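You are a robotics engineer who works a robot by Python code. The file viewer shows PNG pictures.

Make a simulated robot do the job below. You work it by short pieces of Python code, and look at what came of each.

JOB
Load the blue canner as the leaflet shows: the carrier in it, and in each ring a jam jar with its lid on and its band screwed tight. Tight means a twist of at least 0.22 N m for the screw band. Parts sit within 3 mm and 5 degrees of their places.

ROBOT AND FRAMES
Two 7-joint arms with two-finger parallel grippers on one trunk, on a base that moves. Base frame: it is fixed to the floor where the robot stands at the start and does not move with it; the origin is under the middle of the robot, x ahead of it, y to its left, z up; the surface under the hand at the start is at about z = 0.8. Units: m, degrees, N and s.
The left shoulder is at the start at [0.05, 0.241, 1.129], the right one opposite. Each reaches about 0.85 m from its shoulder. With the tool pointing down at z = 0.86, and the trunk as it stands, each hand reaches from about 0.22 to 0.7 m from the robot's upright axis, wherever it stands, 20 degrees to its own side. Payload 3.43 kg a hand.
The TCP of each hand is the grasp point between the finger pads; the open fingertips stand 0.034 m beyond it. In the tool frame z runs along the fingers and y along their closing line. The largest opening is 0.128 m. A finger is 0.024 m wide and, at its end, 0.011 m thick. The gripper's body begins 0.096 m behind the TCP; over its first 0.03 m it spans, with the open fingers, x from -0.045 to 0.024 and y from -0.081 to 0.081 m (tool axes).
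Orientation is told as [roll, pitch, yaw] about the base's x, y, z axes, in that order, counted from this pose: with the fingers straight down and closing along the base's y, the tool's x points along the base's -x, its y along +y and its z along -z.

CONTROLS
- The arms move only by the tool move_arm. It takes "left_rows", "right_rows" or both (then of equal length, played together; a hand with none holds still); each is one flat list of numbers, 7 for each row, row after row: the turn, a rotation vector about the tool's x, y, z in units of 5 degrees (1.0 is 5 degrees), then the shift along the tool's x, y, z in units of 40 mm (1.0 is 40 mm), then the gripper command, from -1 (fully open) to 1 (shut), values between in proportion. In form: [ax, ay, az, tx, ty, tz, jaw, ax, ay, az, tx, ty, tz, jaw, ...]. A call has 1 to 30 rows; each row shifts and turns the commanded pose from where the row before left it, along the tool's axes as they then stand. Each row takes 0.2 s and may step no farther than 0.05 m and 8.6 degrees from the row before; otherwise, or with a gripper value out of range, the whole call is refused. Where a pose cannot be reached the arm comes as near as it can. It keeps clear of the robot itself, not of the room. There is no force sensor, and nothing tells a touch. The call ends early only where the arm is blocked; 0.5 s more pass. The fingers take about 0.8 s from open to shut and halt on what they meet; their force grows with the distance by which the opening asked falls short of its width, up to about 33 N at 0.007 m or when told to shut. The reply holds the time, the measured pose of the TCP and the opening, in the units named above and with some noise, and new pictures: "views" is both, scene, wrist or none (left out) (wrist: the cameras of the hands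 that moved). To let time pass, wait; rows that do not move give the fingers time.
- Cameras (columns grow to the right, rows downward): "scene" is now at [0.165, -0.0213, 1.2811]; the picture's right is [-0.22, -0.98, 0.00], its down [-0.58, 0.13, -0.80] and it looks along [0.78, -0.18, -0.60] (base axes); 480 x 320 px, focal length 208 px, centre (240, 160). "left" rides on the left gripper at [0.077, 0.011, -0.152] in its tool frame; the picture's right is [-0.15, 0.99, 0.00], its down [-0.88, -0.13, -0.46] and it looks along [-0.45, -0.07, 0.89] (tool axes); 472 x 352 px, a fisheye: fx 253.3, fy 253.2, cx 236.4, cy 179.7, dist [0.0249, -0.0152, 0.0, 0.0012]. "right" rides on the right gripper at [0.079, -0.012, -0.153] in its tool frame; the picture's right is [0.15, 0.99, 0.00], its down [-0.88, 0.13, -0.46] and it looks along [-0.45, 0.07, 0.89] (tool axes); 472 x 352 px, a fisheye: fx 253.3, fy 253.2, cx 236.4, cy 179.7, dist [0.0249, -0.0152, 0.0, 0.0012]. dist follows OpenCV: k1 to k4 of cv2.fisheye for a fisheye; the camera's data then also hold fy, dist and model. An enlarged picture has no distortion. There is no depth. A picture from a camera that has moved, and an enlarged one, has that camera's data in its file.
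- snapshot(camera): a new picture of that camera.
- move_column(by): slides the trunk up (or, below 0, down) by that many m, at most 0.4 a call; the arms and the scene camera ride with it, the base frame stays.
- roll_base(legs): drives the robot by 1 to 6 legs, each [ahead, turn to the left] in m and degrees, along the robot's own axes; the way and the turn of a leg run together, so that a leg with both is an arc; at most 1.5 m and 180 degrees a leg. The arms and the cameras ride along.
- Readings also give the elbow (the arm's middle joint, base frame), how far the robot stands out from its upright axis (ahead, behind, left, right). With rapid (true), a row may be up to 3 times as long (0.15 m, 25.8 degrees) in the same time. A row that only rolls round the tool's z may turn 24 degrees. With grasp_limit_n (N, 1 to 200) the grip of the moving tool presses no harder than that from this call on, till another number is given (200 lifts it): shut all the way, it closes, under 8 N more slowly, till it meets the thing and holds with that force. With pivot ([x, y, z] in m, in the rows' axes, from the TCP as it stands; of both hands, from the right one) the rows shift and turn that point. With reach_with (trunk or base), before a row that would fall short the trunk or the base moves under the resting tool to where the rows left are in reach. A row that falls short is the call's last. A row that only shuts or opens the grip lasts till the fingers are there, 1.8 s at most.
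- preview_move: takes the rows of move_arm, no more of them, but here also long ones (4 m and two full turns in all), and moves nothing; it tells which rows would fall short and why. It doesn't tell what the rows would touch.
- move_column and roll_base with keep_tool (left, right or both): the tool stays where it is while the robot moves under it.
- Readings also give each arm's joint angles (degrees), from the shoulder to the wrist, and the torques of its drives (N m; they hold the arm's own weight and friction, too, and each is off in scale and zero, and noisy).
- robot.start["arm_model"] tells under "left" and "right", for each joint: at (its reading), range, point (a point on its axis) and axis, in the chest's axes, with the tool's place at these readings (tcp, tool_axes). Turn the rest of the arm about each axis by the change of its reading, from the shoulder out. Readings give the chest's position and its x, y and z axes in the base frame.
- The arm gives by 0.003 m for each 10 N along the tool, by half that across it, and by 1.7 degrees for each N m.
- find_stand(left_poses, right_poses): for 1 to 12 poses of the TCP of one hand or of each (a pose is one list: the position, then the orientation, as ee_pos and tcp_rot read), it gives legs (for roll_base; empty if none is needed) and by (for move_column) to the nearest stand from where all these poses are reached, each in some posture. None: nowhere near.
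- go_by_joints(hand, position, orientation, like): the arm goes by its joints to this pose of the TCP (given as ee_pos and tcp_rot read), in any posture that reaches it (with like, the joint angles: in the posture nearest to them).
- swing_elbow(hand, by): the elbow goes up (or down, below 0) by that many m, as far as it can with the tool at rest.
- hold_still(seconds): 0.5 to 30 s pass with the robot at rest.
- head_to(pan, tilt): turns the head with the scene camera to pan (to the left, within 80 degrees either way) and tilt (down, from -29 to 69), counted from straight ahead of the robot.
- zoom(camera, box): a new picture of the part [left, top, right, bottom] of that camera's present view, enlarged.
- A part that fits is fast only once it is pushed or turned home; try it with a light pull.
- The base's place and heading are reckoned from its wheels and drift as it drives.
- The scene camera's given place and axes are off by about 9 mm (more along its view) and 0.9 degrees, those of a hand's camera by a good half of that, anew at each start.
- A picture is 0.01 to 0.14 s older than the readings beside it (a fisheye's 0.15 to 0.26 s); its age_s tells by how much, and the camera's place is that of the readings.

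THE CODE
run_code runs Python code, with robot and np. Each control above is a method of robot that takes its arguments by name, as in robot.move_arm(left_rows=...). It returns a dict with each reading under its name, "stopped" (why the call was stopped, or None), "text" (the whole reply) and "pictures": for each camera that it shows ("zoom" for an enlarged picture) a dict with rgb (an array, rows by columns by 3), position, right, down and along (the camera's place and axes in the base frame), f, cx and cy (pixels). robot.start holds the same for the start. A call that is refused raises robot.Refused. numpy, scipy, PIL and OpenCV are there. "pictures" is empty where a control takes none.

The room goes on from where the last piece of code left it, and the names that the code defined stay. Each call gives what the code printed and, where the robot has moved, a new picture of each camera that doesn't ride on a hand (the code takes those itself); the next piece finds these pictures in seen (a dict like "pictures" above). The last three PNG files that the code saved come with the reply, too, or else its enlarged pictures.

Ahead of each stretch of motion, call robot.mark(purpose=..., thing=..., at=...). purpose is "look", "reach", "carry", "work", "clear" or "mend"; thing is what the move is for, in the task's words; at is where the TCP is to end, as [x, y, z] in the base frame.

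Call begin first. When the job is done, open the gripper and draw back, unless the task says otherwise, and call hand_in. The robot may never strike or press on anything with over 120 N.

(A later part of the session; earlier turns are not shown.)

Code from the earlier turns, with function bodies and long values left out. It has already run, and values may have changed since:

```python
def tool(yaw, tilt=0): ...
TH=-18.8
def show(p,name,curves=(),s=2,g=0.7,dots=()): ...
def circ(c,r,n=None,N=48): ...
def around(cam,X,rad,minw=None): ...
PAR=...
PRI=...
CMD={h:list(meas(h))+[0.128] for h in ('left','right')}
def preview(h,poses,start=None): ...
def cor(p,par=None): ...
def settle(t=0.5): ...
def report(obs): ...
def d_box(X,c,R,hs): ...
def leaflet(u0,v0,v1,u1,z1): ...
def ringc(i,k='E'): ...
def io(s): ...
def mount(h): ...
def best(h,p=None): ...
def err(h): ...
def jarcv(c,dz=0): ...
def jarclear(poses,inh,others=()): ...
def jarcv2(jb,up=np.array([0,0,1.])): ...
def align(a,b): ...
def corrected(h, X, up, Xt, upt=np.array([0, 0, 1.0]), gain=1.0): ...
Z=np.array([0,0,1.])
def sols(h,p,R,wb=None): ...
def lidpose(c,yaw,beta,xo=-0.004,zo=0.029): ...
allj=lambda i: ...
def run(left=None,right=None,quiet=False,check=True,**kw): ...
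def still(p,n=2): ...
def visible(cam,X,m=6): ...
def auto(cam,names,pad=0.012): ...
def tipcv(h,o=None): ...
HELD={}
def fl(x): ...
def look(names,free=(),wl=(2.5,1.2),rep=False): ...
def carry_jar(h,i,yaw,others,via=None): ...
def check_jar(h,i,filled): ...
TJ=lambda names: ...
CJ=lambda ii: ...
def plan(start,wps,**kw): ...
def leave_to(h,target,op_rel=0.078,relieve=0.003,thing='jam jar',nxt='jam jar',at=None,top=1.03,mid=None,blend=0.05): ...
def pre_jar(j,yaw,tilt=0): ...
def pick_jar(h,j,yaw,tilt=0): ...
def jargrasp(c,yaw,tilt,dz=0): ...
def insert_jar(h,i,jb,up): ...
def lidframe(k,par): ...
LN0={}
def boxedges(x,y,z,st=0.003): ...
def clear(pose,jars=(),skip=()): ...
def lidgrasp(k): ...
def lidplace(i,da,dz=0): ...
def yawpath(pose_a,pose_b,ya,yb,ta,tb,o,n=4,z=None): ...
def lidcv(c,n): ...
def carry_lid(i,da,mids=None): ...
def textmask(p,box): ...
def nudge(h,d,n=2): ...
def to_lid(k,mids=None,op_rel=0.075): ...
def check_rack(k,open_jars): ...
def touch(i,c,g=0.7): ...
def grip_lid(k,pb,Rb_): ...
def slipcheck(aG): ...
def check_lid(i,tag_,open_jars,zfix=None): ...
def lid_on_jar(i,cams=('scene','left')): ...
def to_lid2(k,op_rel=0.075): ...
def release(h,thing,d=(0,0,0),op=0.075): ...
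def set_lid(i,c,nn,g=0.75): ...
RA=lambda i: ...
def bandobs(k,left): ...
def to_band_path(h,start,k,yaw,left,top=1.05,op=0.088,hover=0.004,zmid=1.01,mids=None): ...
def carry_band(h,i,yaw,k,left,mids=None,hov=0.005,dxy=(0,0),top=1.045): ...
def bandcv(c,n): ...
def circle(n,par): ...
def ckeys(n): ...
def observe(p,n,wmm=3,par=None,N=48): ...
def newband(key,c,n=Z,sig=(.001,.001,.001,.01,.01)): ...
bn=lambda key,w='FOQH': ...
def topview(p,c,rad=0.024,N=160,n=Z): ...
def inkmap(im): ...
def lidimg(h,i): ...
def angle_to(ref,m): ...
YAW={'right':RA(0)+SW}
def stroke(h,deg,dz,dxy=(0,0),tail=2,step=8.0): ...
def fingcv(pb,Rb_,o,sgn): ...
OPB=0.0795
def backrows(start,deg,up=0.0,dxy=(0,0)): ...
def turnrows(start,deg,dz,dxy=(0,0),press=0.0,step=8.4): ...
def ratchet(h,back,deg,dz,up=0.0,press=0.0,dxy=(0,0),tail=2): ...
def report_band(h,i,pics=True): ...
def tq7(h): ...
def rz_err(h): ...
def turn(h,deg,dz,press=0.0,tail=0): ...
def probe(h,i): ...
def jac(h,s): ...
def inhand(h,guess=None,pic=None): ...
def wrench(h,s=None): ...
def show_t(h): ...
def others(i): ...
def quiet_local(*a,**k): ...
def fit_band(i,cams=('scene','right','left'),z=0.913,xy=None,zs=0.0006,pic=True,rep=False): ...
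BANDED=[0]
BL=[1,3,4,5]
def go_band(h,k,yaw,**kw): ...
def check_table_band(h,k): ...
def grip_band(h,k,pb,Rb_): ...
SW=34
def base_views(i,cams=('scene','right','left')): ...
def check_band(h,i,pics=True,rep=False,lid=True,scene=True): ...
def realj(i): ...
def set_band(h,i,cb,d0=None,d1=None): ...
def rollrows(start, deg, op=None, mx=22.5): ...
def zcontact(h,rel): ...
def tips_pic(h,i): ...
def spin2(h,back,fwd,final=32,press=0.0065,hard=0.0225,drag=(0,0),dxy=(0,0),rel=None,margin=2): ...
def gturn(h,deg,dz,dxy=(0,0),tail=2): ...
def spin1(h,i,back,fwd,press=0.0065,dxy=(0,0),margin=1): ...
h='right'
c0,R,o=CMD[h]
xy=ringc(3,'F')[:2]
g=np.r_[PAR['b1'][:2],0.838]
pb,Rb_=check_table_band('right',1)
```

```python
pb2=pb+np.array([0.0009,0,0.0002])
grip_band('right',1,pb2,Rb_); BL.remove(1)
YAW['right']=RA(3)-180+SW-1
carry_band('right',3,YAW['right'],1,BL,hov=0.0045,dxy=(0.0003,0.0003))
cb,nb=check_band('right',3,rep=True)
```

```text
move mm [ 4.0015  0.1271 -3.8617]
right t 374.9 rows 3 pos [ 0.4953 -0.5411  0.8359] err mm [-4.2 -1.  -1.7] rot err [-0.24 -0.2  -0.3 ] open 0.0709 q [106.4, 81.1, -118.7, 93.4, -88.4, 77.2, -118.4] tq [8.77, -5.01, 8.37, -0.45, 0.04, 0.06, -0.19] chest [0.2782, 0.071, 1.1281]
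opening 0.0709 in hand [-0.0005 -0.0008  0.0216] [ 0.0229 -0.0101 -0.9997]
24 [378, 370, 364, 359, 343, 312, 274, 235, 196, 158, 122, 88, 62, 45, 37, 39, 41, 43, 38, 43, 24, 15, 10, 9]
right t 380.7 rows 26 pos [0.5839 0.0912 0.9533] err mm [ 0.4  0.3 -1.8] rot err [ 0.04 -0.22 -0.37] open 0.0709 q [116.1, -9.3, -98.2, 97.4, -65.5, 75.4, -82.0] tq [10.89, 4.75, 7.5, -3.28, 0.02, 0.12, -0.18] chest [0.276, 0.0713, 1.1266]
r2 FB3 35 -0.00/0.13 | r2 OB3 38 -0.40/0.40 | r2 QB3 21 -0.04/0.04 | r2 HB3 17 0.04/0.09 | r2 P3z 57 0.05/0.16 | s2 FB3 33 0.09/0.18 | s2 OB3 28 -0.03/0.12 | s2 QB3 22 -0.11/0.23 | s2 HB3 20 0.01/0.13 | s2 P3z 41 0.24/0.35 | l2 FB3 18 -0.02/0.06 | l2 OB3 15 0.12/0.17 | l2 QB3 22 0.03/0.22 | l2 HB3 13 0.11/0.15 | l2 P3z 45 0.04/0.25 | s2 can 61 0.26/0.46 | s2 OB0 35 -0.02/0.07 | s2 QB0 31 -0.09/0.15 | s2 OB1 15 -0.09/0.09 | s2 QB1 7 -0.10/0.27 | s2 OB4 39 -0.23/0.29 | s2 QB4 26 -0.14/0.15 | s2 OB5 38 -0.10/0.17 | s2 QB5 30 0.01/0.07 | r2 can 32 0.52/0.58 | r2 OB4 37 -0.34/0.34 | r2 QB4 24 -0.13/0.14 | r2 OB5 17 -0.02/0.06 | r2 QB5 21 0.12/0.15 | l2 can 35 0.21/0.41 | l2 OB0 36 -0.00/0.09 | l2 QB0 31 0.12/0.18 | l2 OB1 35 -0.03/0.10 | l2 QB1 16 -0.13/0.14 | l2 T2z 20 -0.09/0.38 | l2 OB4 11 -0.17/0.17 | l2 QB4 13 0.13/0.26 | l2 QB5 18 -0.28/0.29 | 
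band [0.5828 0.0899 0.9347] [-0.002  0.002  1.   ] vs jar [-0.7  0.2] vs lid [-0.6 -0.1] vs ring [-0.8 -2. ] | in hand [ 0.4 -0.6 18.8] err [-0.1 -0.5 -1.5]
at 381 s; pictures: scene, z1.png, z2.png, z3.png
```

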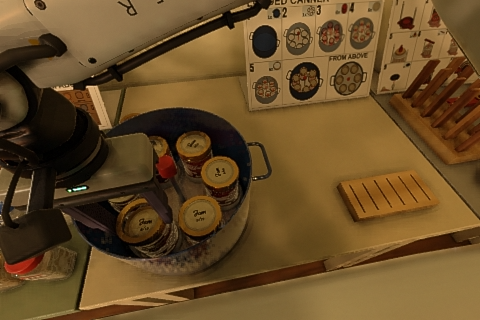

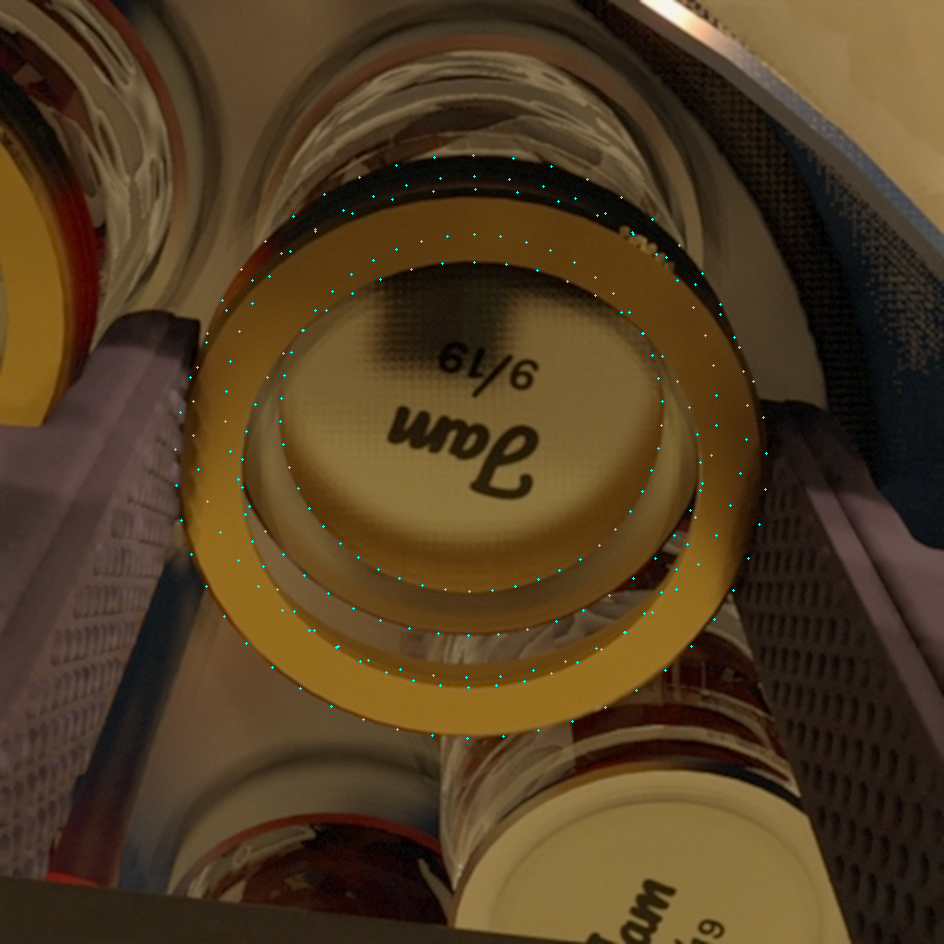

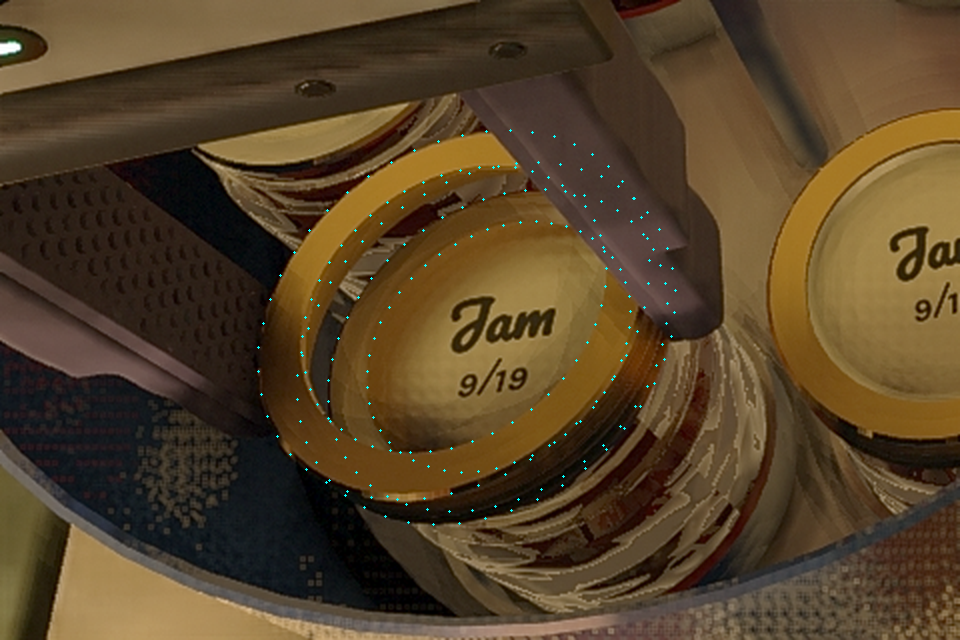

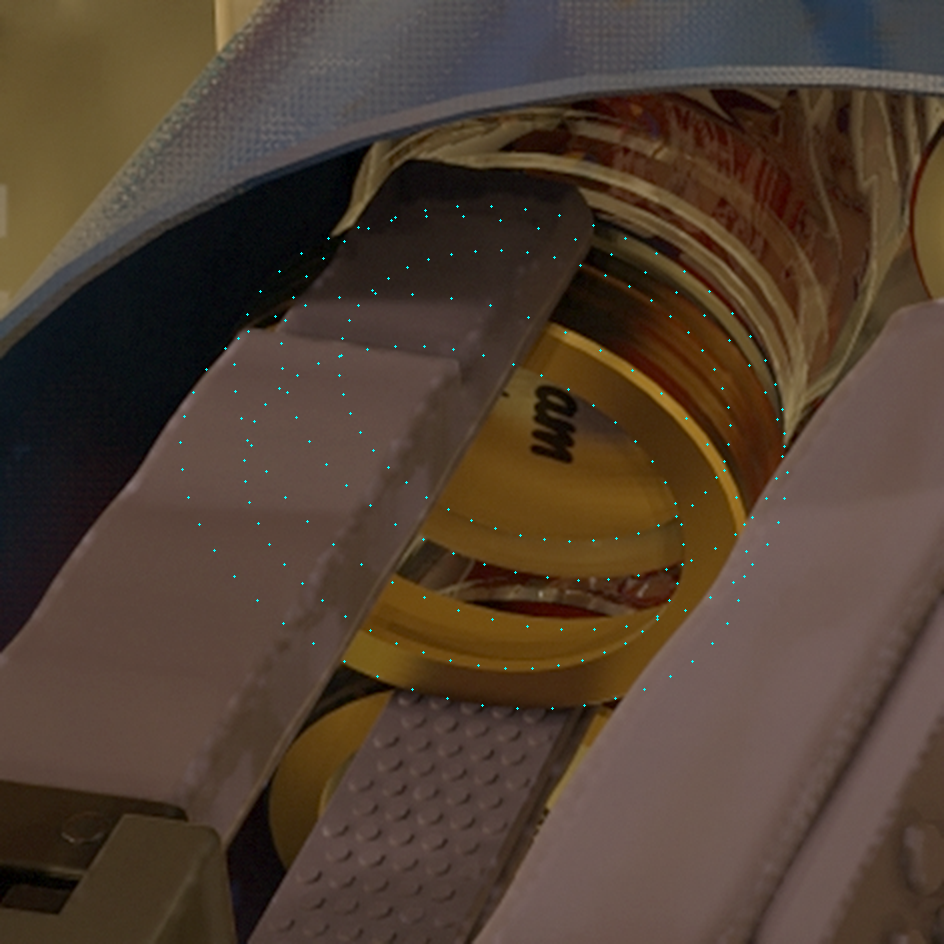

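```python
HELD['right']=(np.array([0.0,-0.0006,0.0200]),HELD['right'][1])
c0,R,o=CMD['right']; d=np.array([0.0005,0.0001,-0.0042]); run(right=still([(c0+0.6*d,R,o),(c0+d,R,o)],2)); cb,nb=check_band('right',3,rep=True)
```

```text
right t 381.6 rows 4 pos [0.5838 0.0914 0.9498] err mm [-0.2  0.4 -1.1] rot err [ 0.02 -0.32 -0.27] open 0.0709 q [115.8, -9.6, -98.6, 97.2, -65.8, 75.1, -82.0] tq [10.8, 5.97, 7.44, -3.29, 0.07, 0.07, -0.17] chest [0.276, 0.0713, 1.1266]
r2 FB3 33 -0.03/0.09 | r2 OB3 41 -0.32/0.32 | r2 QB3 21 -0.05/0.09 | r2 HB3 19 0.04/0.05 | r2 P3z 57 0.09/0.25 | s2 FB3 31 0.18/0.27 | s2 OB3 26 -0.02/0.08 | s2 QB3 19 -0.04/0.15 | s2 HB3 18 0.06/0.12 | s2 P3z 46 0.14/0.20 | l2 FB3 26 -0.12/0.13 | l2 OB3 11 0.05/0.24 | l2 QB3 25 0.21/0.35 | l2 HB3 12 0.05/0.15 | l2 P3z 44 -0.12/0.45 | s2 can 61 0.27/0.45 | s2 OB0 37 -0.04/0.05 | s2 QB0 31 -0.02/0.08 | s2 OB1 17 -0.14/0.14 | s2 QB1 8 -0.12/0.22 | s2 T2z 6 0.58/0.58 | s2 OB4 39 -0.32/0.32 | s2 QB4 26 -0.11/0.15 | s2 OB5 38 -0.07/0.11 | s2 QB5 28 -0.05/0.12 | r2 can 33 0.46/0.49 | r2 OB4 28 -0.11/0.13 | r2 QB4 25 -0.21/0.22 | r2 OB5 20 -0.15/0.23 | r2 QB5 27 0.01/0.14 | l2 can 33 0.22/0.41 | l2 OB0 36 -0.05/0.07 | l2 QB0 30 0.13/0.17 | l2 OB1 36 -0.08/0.15 | l2 QB1 15 -0.15/0.15 | l2 T2z 20 -0.25/0.29 | l2 OB4 12 -0.27/0.27 | l2 QB4 12 -0.42/0.52 | l2 QB5 18 -0.20/0.21 | 
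band [0.584  0.0908 0.9309] [-0.     0.001  1.   ] vs jar [0.5 1.1] vs lid [0.5 0.8] vs ring [ 0.4 -1.1] | in hand [ 0.4 -0.8 19.3] err [ 0.5  0.4 -0.7]
at 382 s; pictures: scene, z1.png, z2.png, z3.png
```

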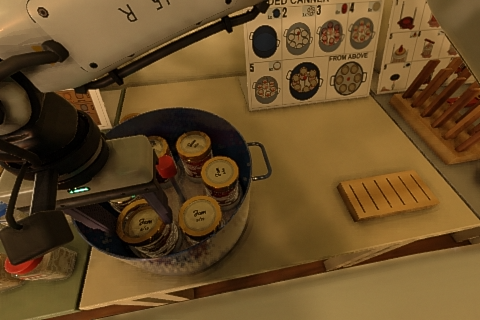

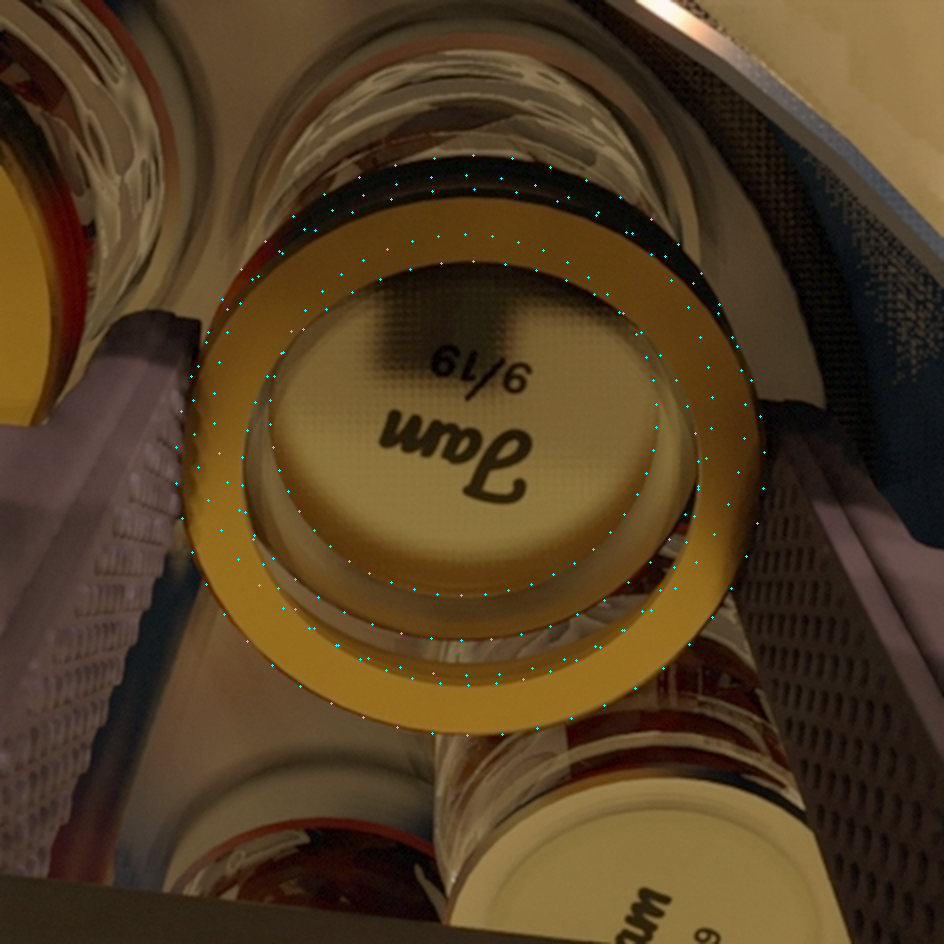

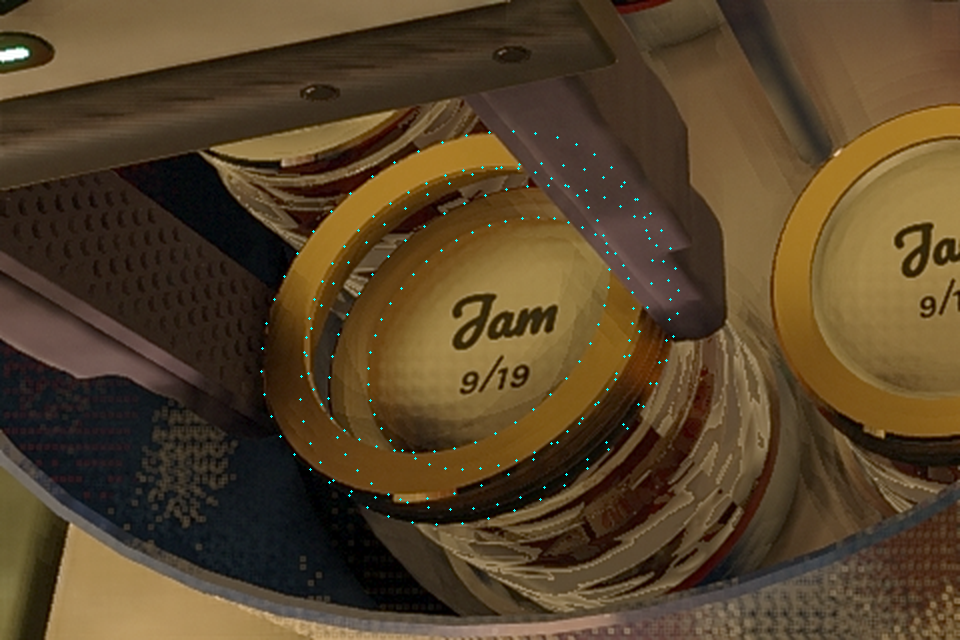

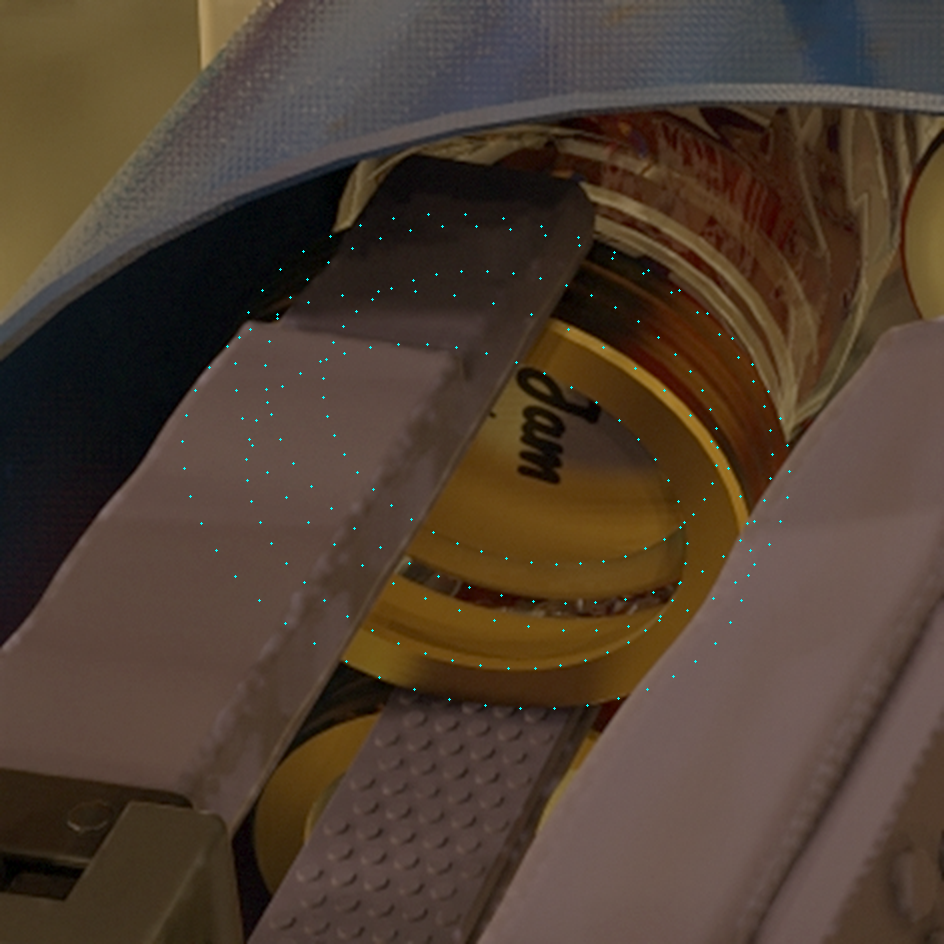

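```python
h='right'; set_band(h,3,cb)
gturn(h,66,0.001,(0.0,0.0012)); cb,nb=check_band(h,3,lid=False); PAR['L3z'][:2]=cb[:2]; probe(h,3)
```

```text
lower 14.7 shift [-0.485  -0.8525] [-0.4767 -0.9629]
right t 383.0 rows 6 pos [0.5845 0.0901 0.9377] err mm [1.  0.  1.5] rot err [ 0.25 -0.59 -0.27] open 0.0709 q [114.9, -9.5, -99.8, 98.3, -67.5, 73.4, -81.2] tq [8.59, 3.8, 4.02, -2.51, 0.21, 0.26, -0.23] chest [0.2755, 0.0713, 1.1266]
band top by reading 0.9177
right t 385.2 rows 10 pos [0.5847 0.0915 0.9381] err mm [1.2 0.2 2.9] rot err [-0.11 -0.62 -0.17] open 0.0708 q [124.0, -12.2, -106.5, 97.5, -57.6, 65.4, -20.3] tq [7.96, 4.65, 2.06, -1.75, 0.17, -0.07, -0.07] chest [0.2753, 0.071, 1.1257]
band [0.5854 0.0914 0.9202] [-0.002 -0.039  0.999] vs jar [1.9 1.7] vs lid [2.  1.4] vs ring [ 1.8 -0.5] | in hand [ 0.5 -0.8 17.9] err [ 2.6 -0.2  2.8]
turn 66 lid 7.25 rel 58.75 tq7 -0.07 rz -0.17 dz 2.9 z 0.9381
at 385 s; pictures: scene, z1.png, z2.png, z3.png
```

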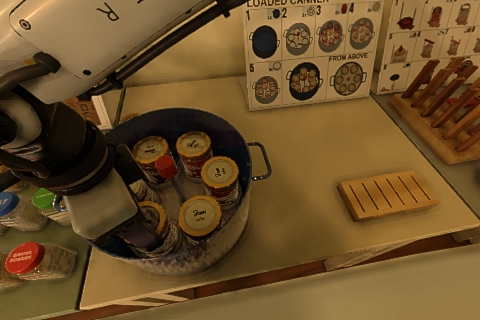

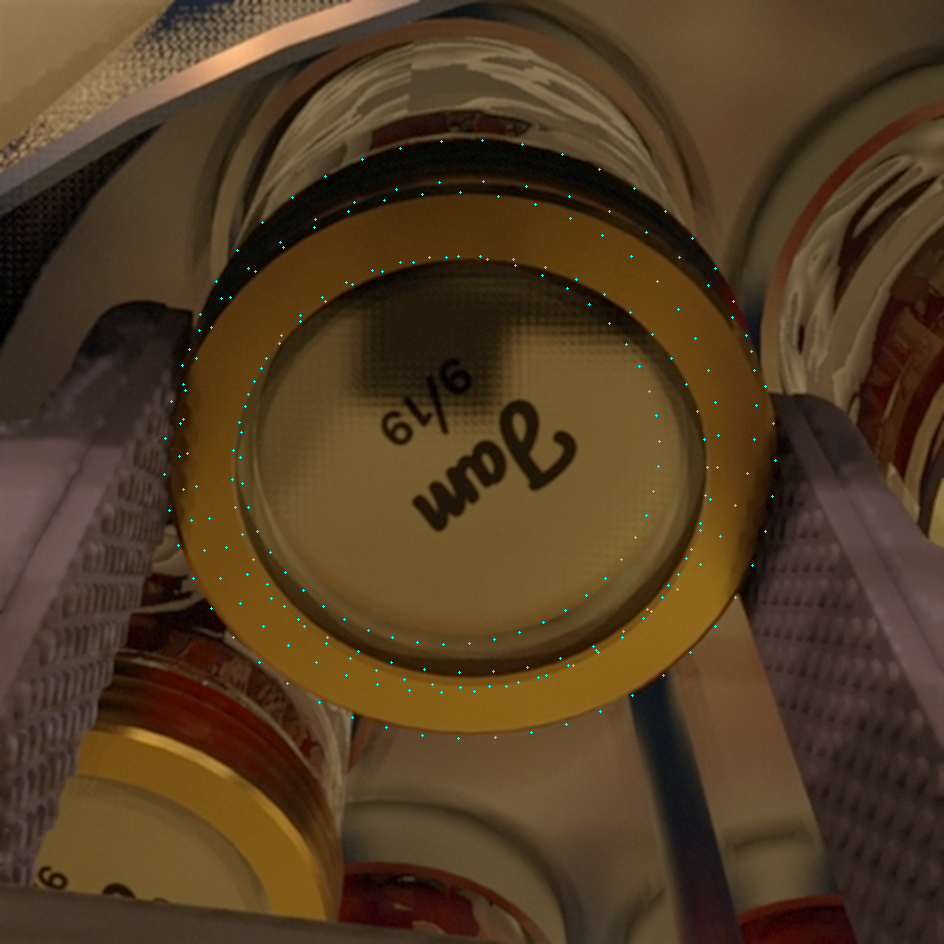

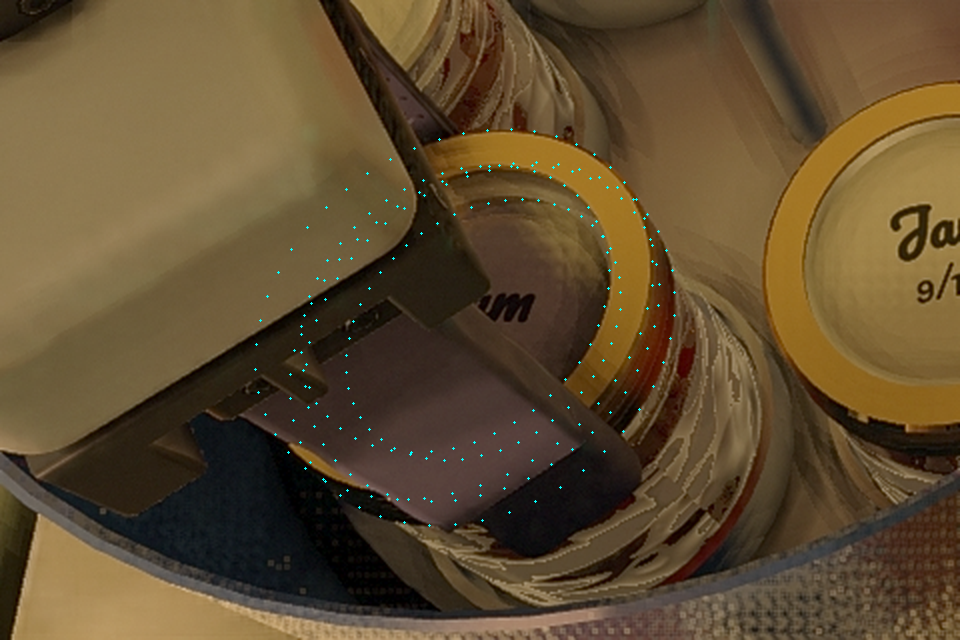

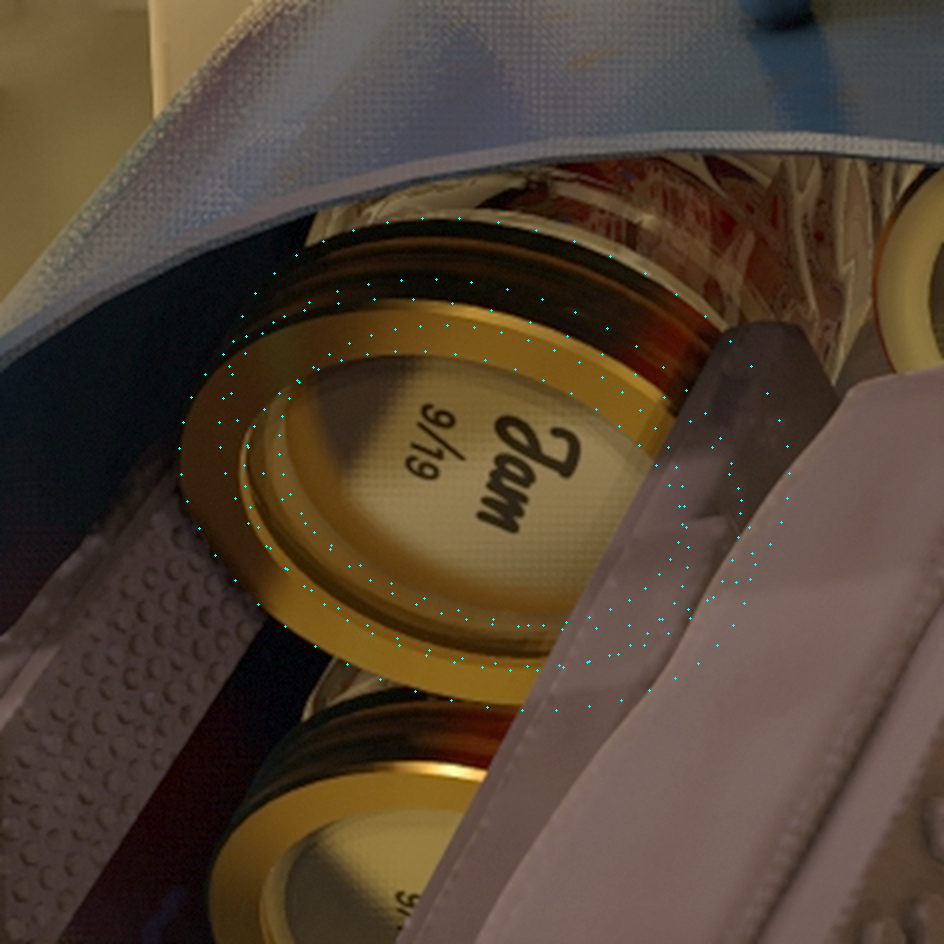

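```python
base=base_views(3)
k=newband('B3',cb,nb,sig=(.002,.002,.002,.05,.05))
LN0['L3y']=Z.copy(); PAR['L3y']=np.r_[cb[:2],0.9106,0,0]; PRI['L3y']=(PAR['L3y'].copy(),np.array([.002,.002,.0007,.04,.04]))
vw=[(around(c_,cb-0.008*Z,0.052),'FB3 OB3 QB3 P3y') for c_ in ('right','left')]+[(around('scene',cb-0.008*Z,0.052),'FB3 OB3 QB3')]
ob=quiet_local(vw+base,[k,'L3y'],wl=(2.0,1.3,0.9,0.6),rep=False); report(ob[:11])
cb,nb=lidframe(k,PAR); print('band',cb,nb); print('lid',lidframe('L3y',PAR)); pb,Rb_=best('right'); print('tool z',Rb_[:,2],'in hand',Rb_.T@(cb-pb),Rb_.T@nb,Rb_[:,0])
cv=[circ(*circle(x+'B3',PAR)) for x in 'FOQ']+[circ(*circle('P3y',PAR))]
show(vw[0][0],'z1.png',cv); show(vw[1][0],'z2.png',[]); show(around('scene',cb-0.03*Z,0.06),'z3.png',[circ(*circle('i3F',PAR)),circ(*circle('o3F',PAR))]+[circ(np.r_[cb[:2],z],0.0357) for z in (0.884,0.86)])
```

```text
r2 FB3 32 0.02/0.08 | r2 OB3 41 -0.17/0.28 | r2 QB3 23 -0.08/0.10 | r2 P3y 69 -0.00/0.21 | l2 FB3 29 -0.05/0.16 | l2 OB3 21 0.14/0.16 | l2 QB3 27 -0.18/0.18 | l2 P3y 53 0.24/0.38 | s2 FB3 19 0.03/0.03 | s2 OB3 16 -0.27/0.32 | s2 QB3 25 -0.04/0.11 | 
band [0.5855 0.0913 0.9201] [ 0.009  -0.0654  0.9978]
lid (array([0.5859, 0.0911, 0.9101]), array([ 0.0675, -0.0454,  0.9967]))
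tool z [ 0.0093 -0.0013 -1.    ] in hand [ 0.0004 -0.0008  0.0179] [-0.0686  0.0079 -0.9976] [-0.1527  0.9883 -0.0027]
at 385 s; pictures: z1.png, z2.png, z3.png
```

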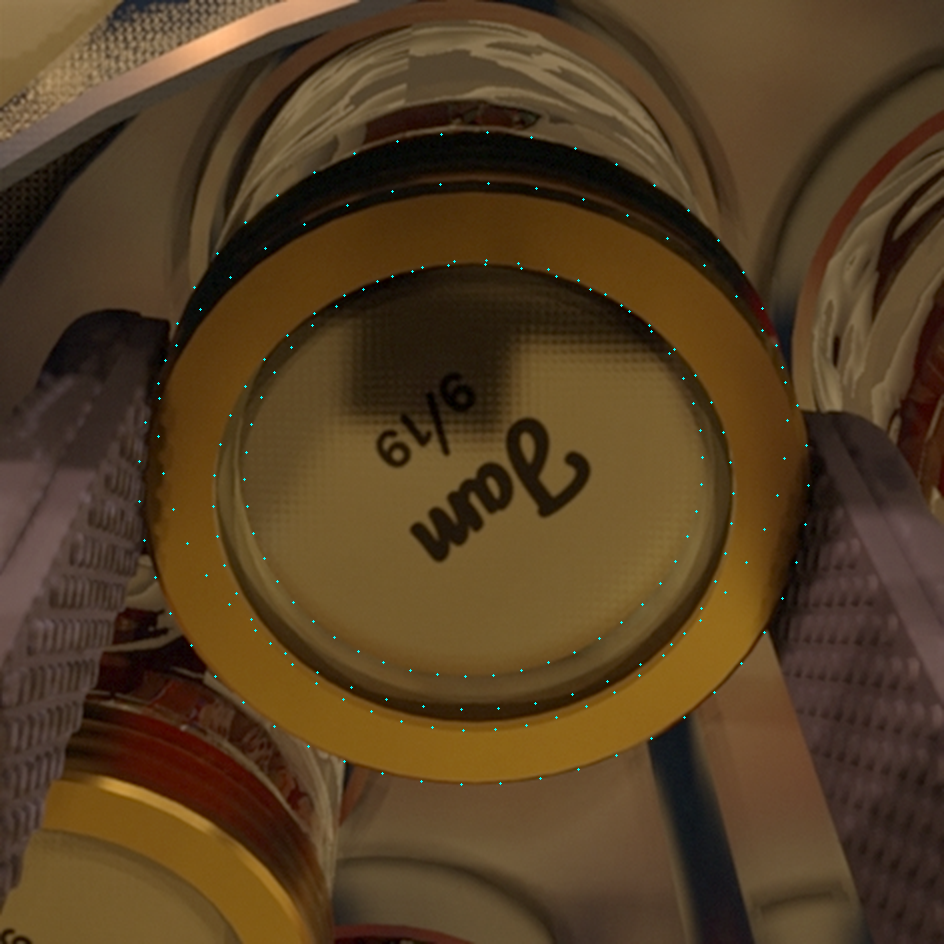

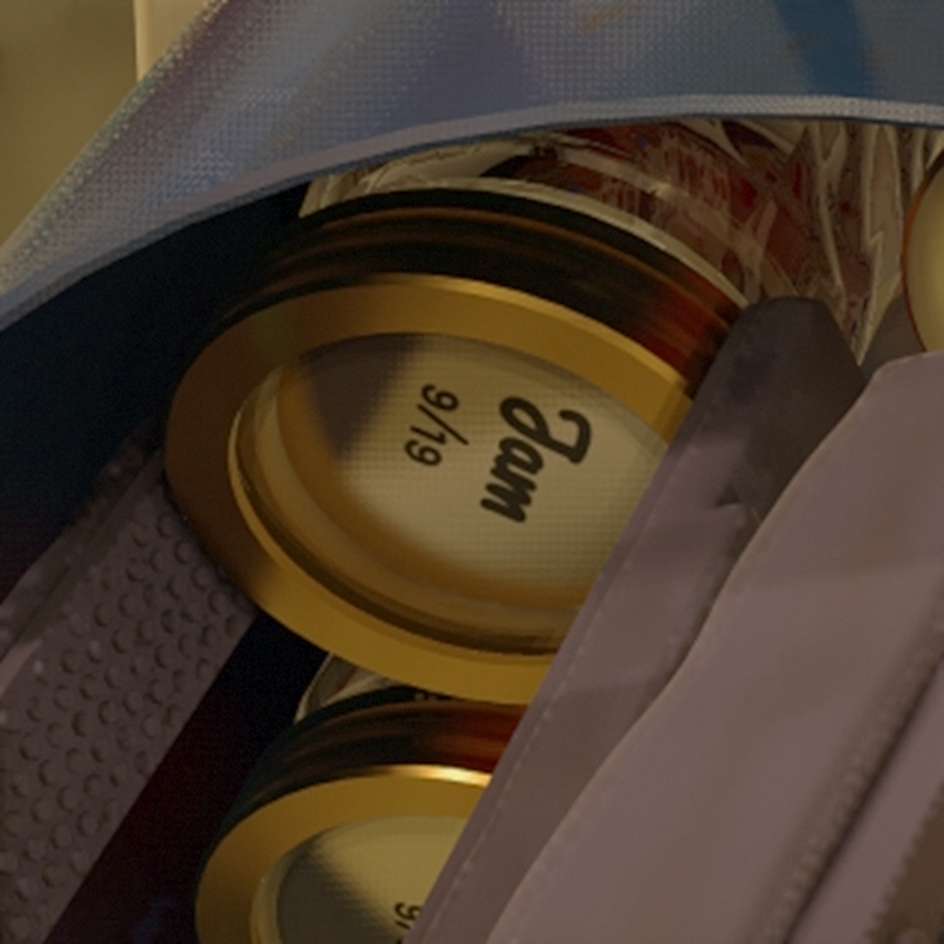

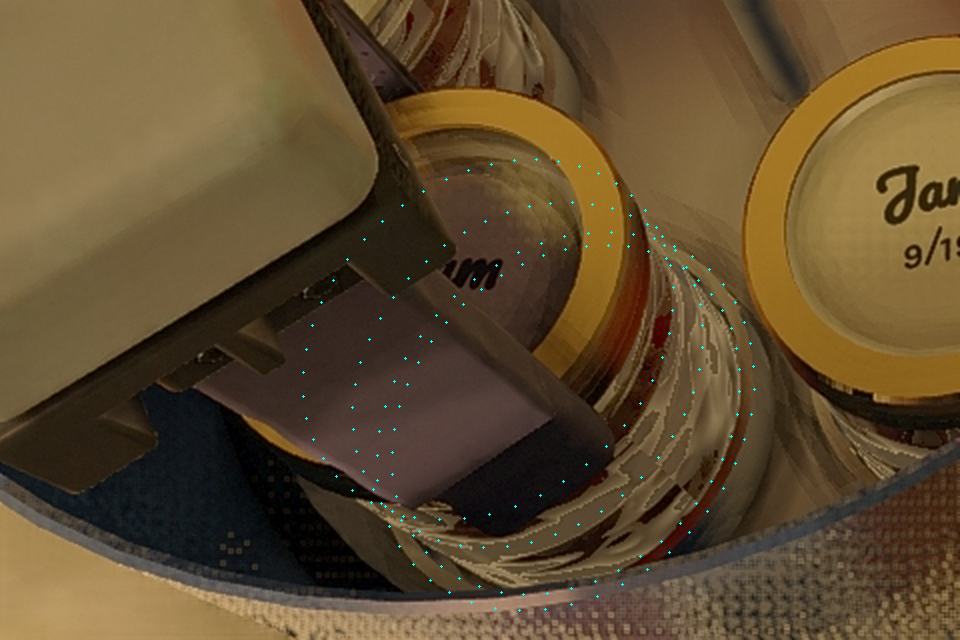

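```python
def sil(p,c,n,r,t0,t1):
    q=cor(p); out=[]; n=np.array(n,float)/np.linalg.norm(n); v=c-q['position']; v=v-n*(v@n); d=np.linalg.norm(v); u=v/d; w=np.cross(n,u); s=r/d
    for sg in (-1,1): out.append(np.array([c+n*t+r*(-s*u+sg*np.sqrt(1-s*s)*w) for t in np.linspace(t0,t1,30)]))
    return out
c3=np.r_[0.5857,0.0912,0.91]
b=around('scene',c3-0.055*Z+[0,-0.01,0],0.05)
show(b,'z1.png',sil(b,c3,Z,0.0357,-0.08,-0.027)+[circ(*circle('i3F',PAR)),circ(*circle('o3F',PAR))])
a=around('right',c3-0.06*Z+[0,0.012,0],0.052)
show(a,'z2.png',[circ(np.r_[c3[:2],z],0.0357,N=90) for z in (0.8305,0.884)]+[circ(*circle('i3F',PAR)),circ(*circle('o3F',PAR))])
e=around('left',c3-0.02*Z,0.06); show(e,'z3.png',sil(e,c3,Z,0.0357,-0.08,-0.027)+[circ(np.r_[c3[:2],0.893],0.0345)])
```

```text
at 385 s; pictures: z1.png, z2.png, z3.png
```

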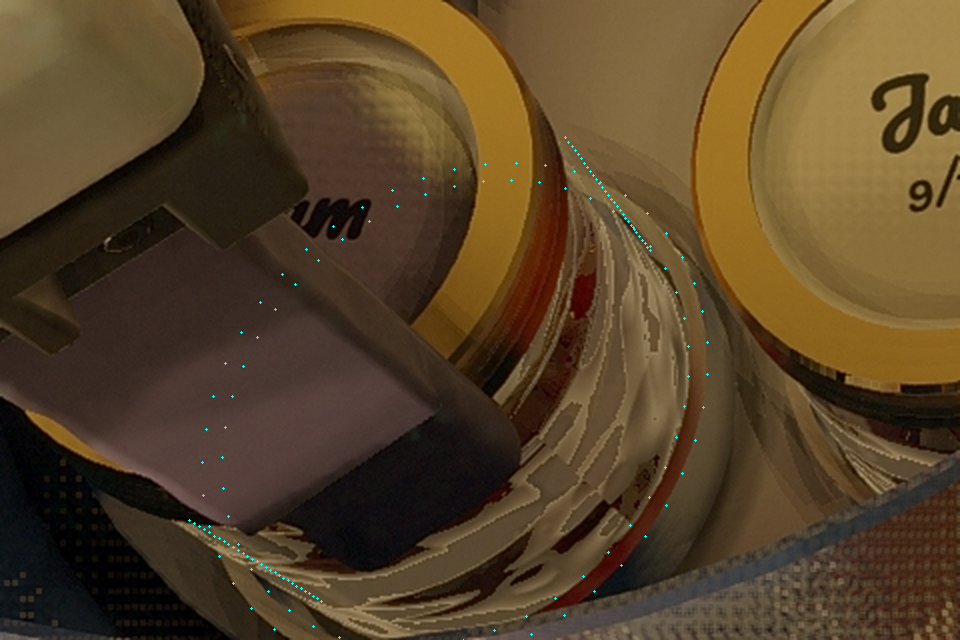

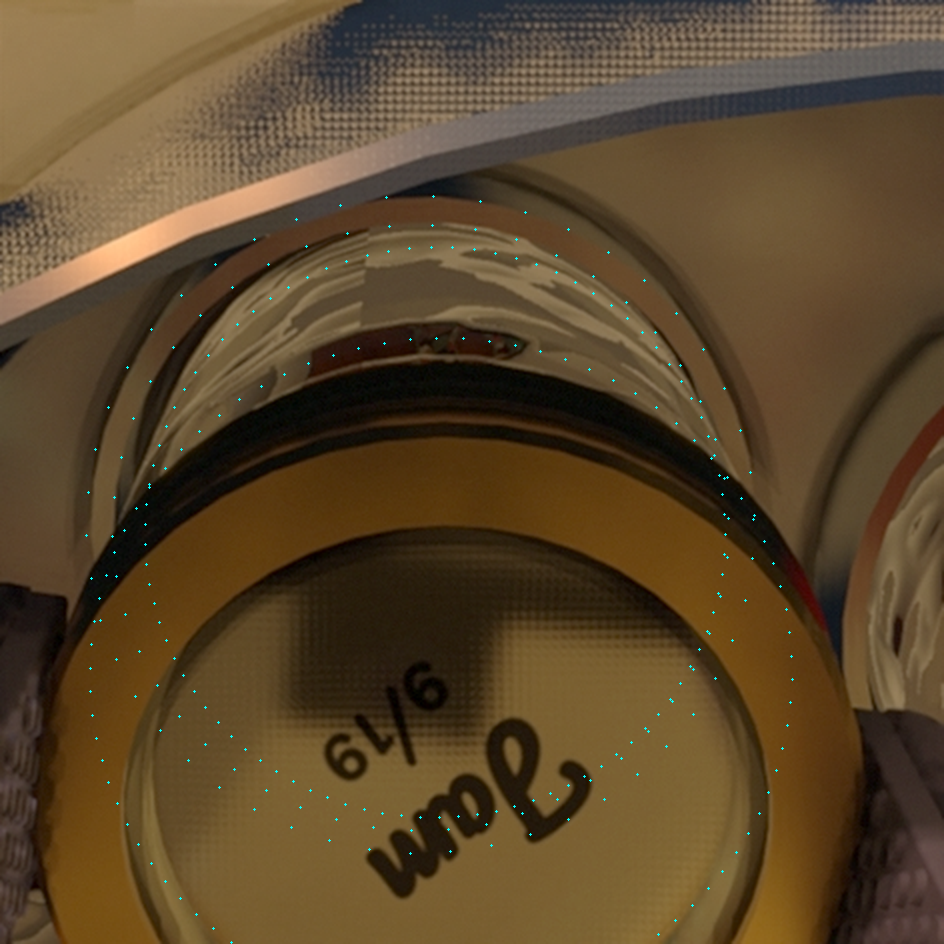

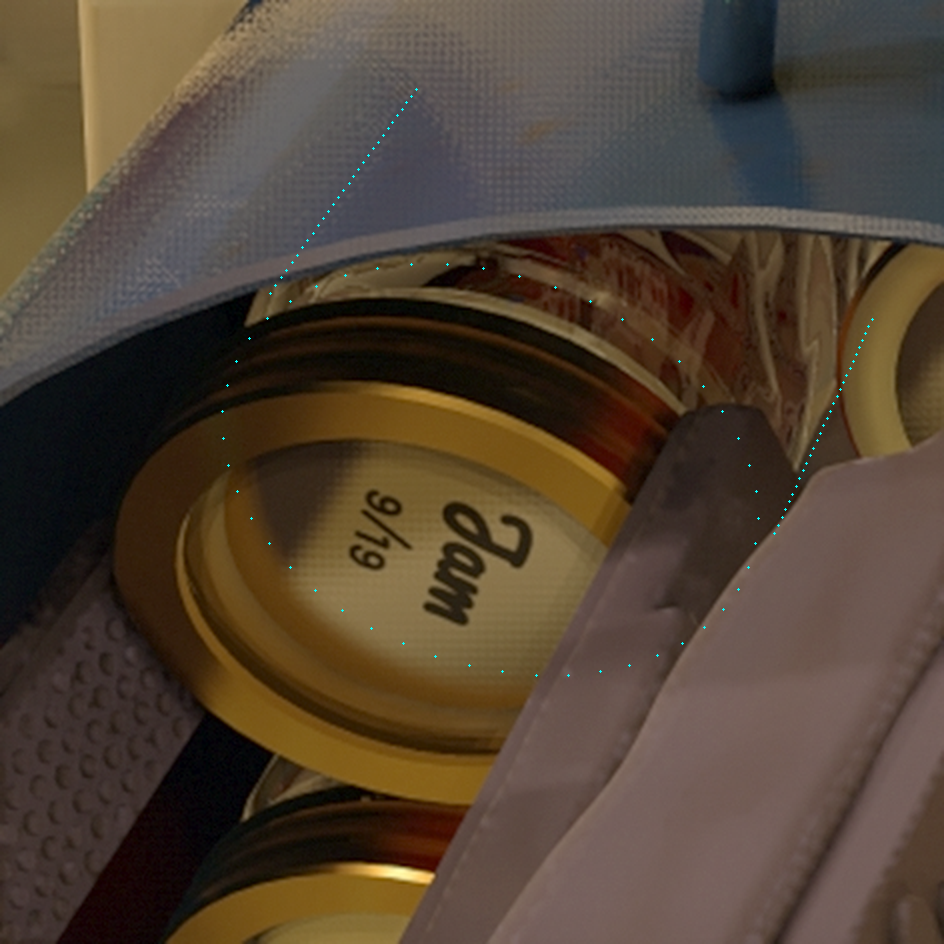

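```python
h='right'; c0,R,o=CMD[h]; c1=c0+np.array([0.0003,0,0.003])
print(clear((c1,R,OPB),jars=realj(3)))
robot.mark(purpose='mend',thing='screw band',at=fl(c1))
run(right=[(c1,R,o),(c1,R,OPB)]); settle(0.5)
def tiltfit(h,i,c0,n0=Z,cams=('right','left','scene')):
    base=base_views(i); key='B%d'%i; k=newband(key,c0,n0,sig=(.002,.002,.002,.05,.05))
    vw=[(around(c_,c0-0.008*Z,0.052),bn(key,'FOQ')) for c_ in cams if visible(c_,c0)]
    quiet_local([(p,bn(key,'OQ')) for p,n in vw],[k],wl=(3,2),shots=False,rep=False)
    ob=quiet_local(vw+base,[k],wl=(1.5,1.0,0.7),rep=False); report(ob[:9]); cb,nb=lidframe(k,PAR); print('band',cb,nb,'vs ring',(cb[:2]-ringc(i,'F')[:2])*1000)
    cv=[circ(*circle(x+key,PAR)) for x in 'FOQ']
    for j,(p,n) in enumerate(vw): show(p,'z%d.png'%(j+1),cv)
    return cb,nb
cb,nb=tiltfit(h,3,np.r_[0.585,0.092,0.919],np.array([0,-0.02,1]))
```

```text
{'wall': 4, 'j0': 32, 'j1': 5}
right t 386.1 rows 2 pos [0.5872 0.0895 0.9354] err mm [ 3.4 -1.8 -2.8] rot err [ 0.23 -0.17 -0.27] open 0.0792 q [123.5, -11.8, -106.7, 97.5, -57.5, 65.3, -20.6] tq [10.28, 7.52, 6.65, -4.8, 0.11, 0.1, -0.18] chest [0.2775, 0.0711, 1.1263]
r2 FB3 35 0.05/0.16 | r2 OB3 39 -0.03/0.12 | r2 QB3 21 -0.10/0.10 | l2 FB3 30 -0.07/0.27 | l2 OB3 32 0.06/0.17 | l2 QB3 26 -0.01/0.18 | s2 FB3 19 -0.02/0.12 | s2 OB3 16 -0.38/0.42 | s2 QB3 24 -0.09/0.10 | 
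band [0.5854 0.0919 0.919 ] [ 0.0078 -0.0043  1.    ] vs ring [1.7961 0.0339]
at 387 s; pictures: scene, z1.png, z2.png, z3.png
```

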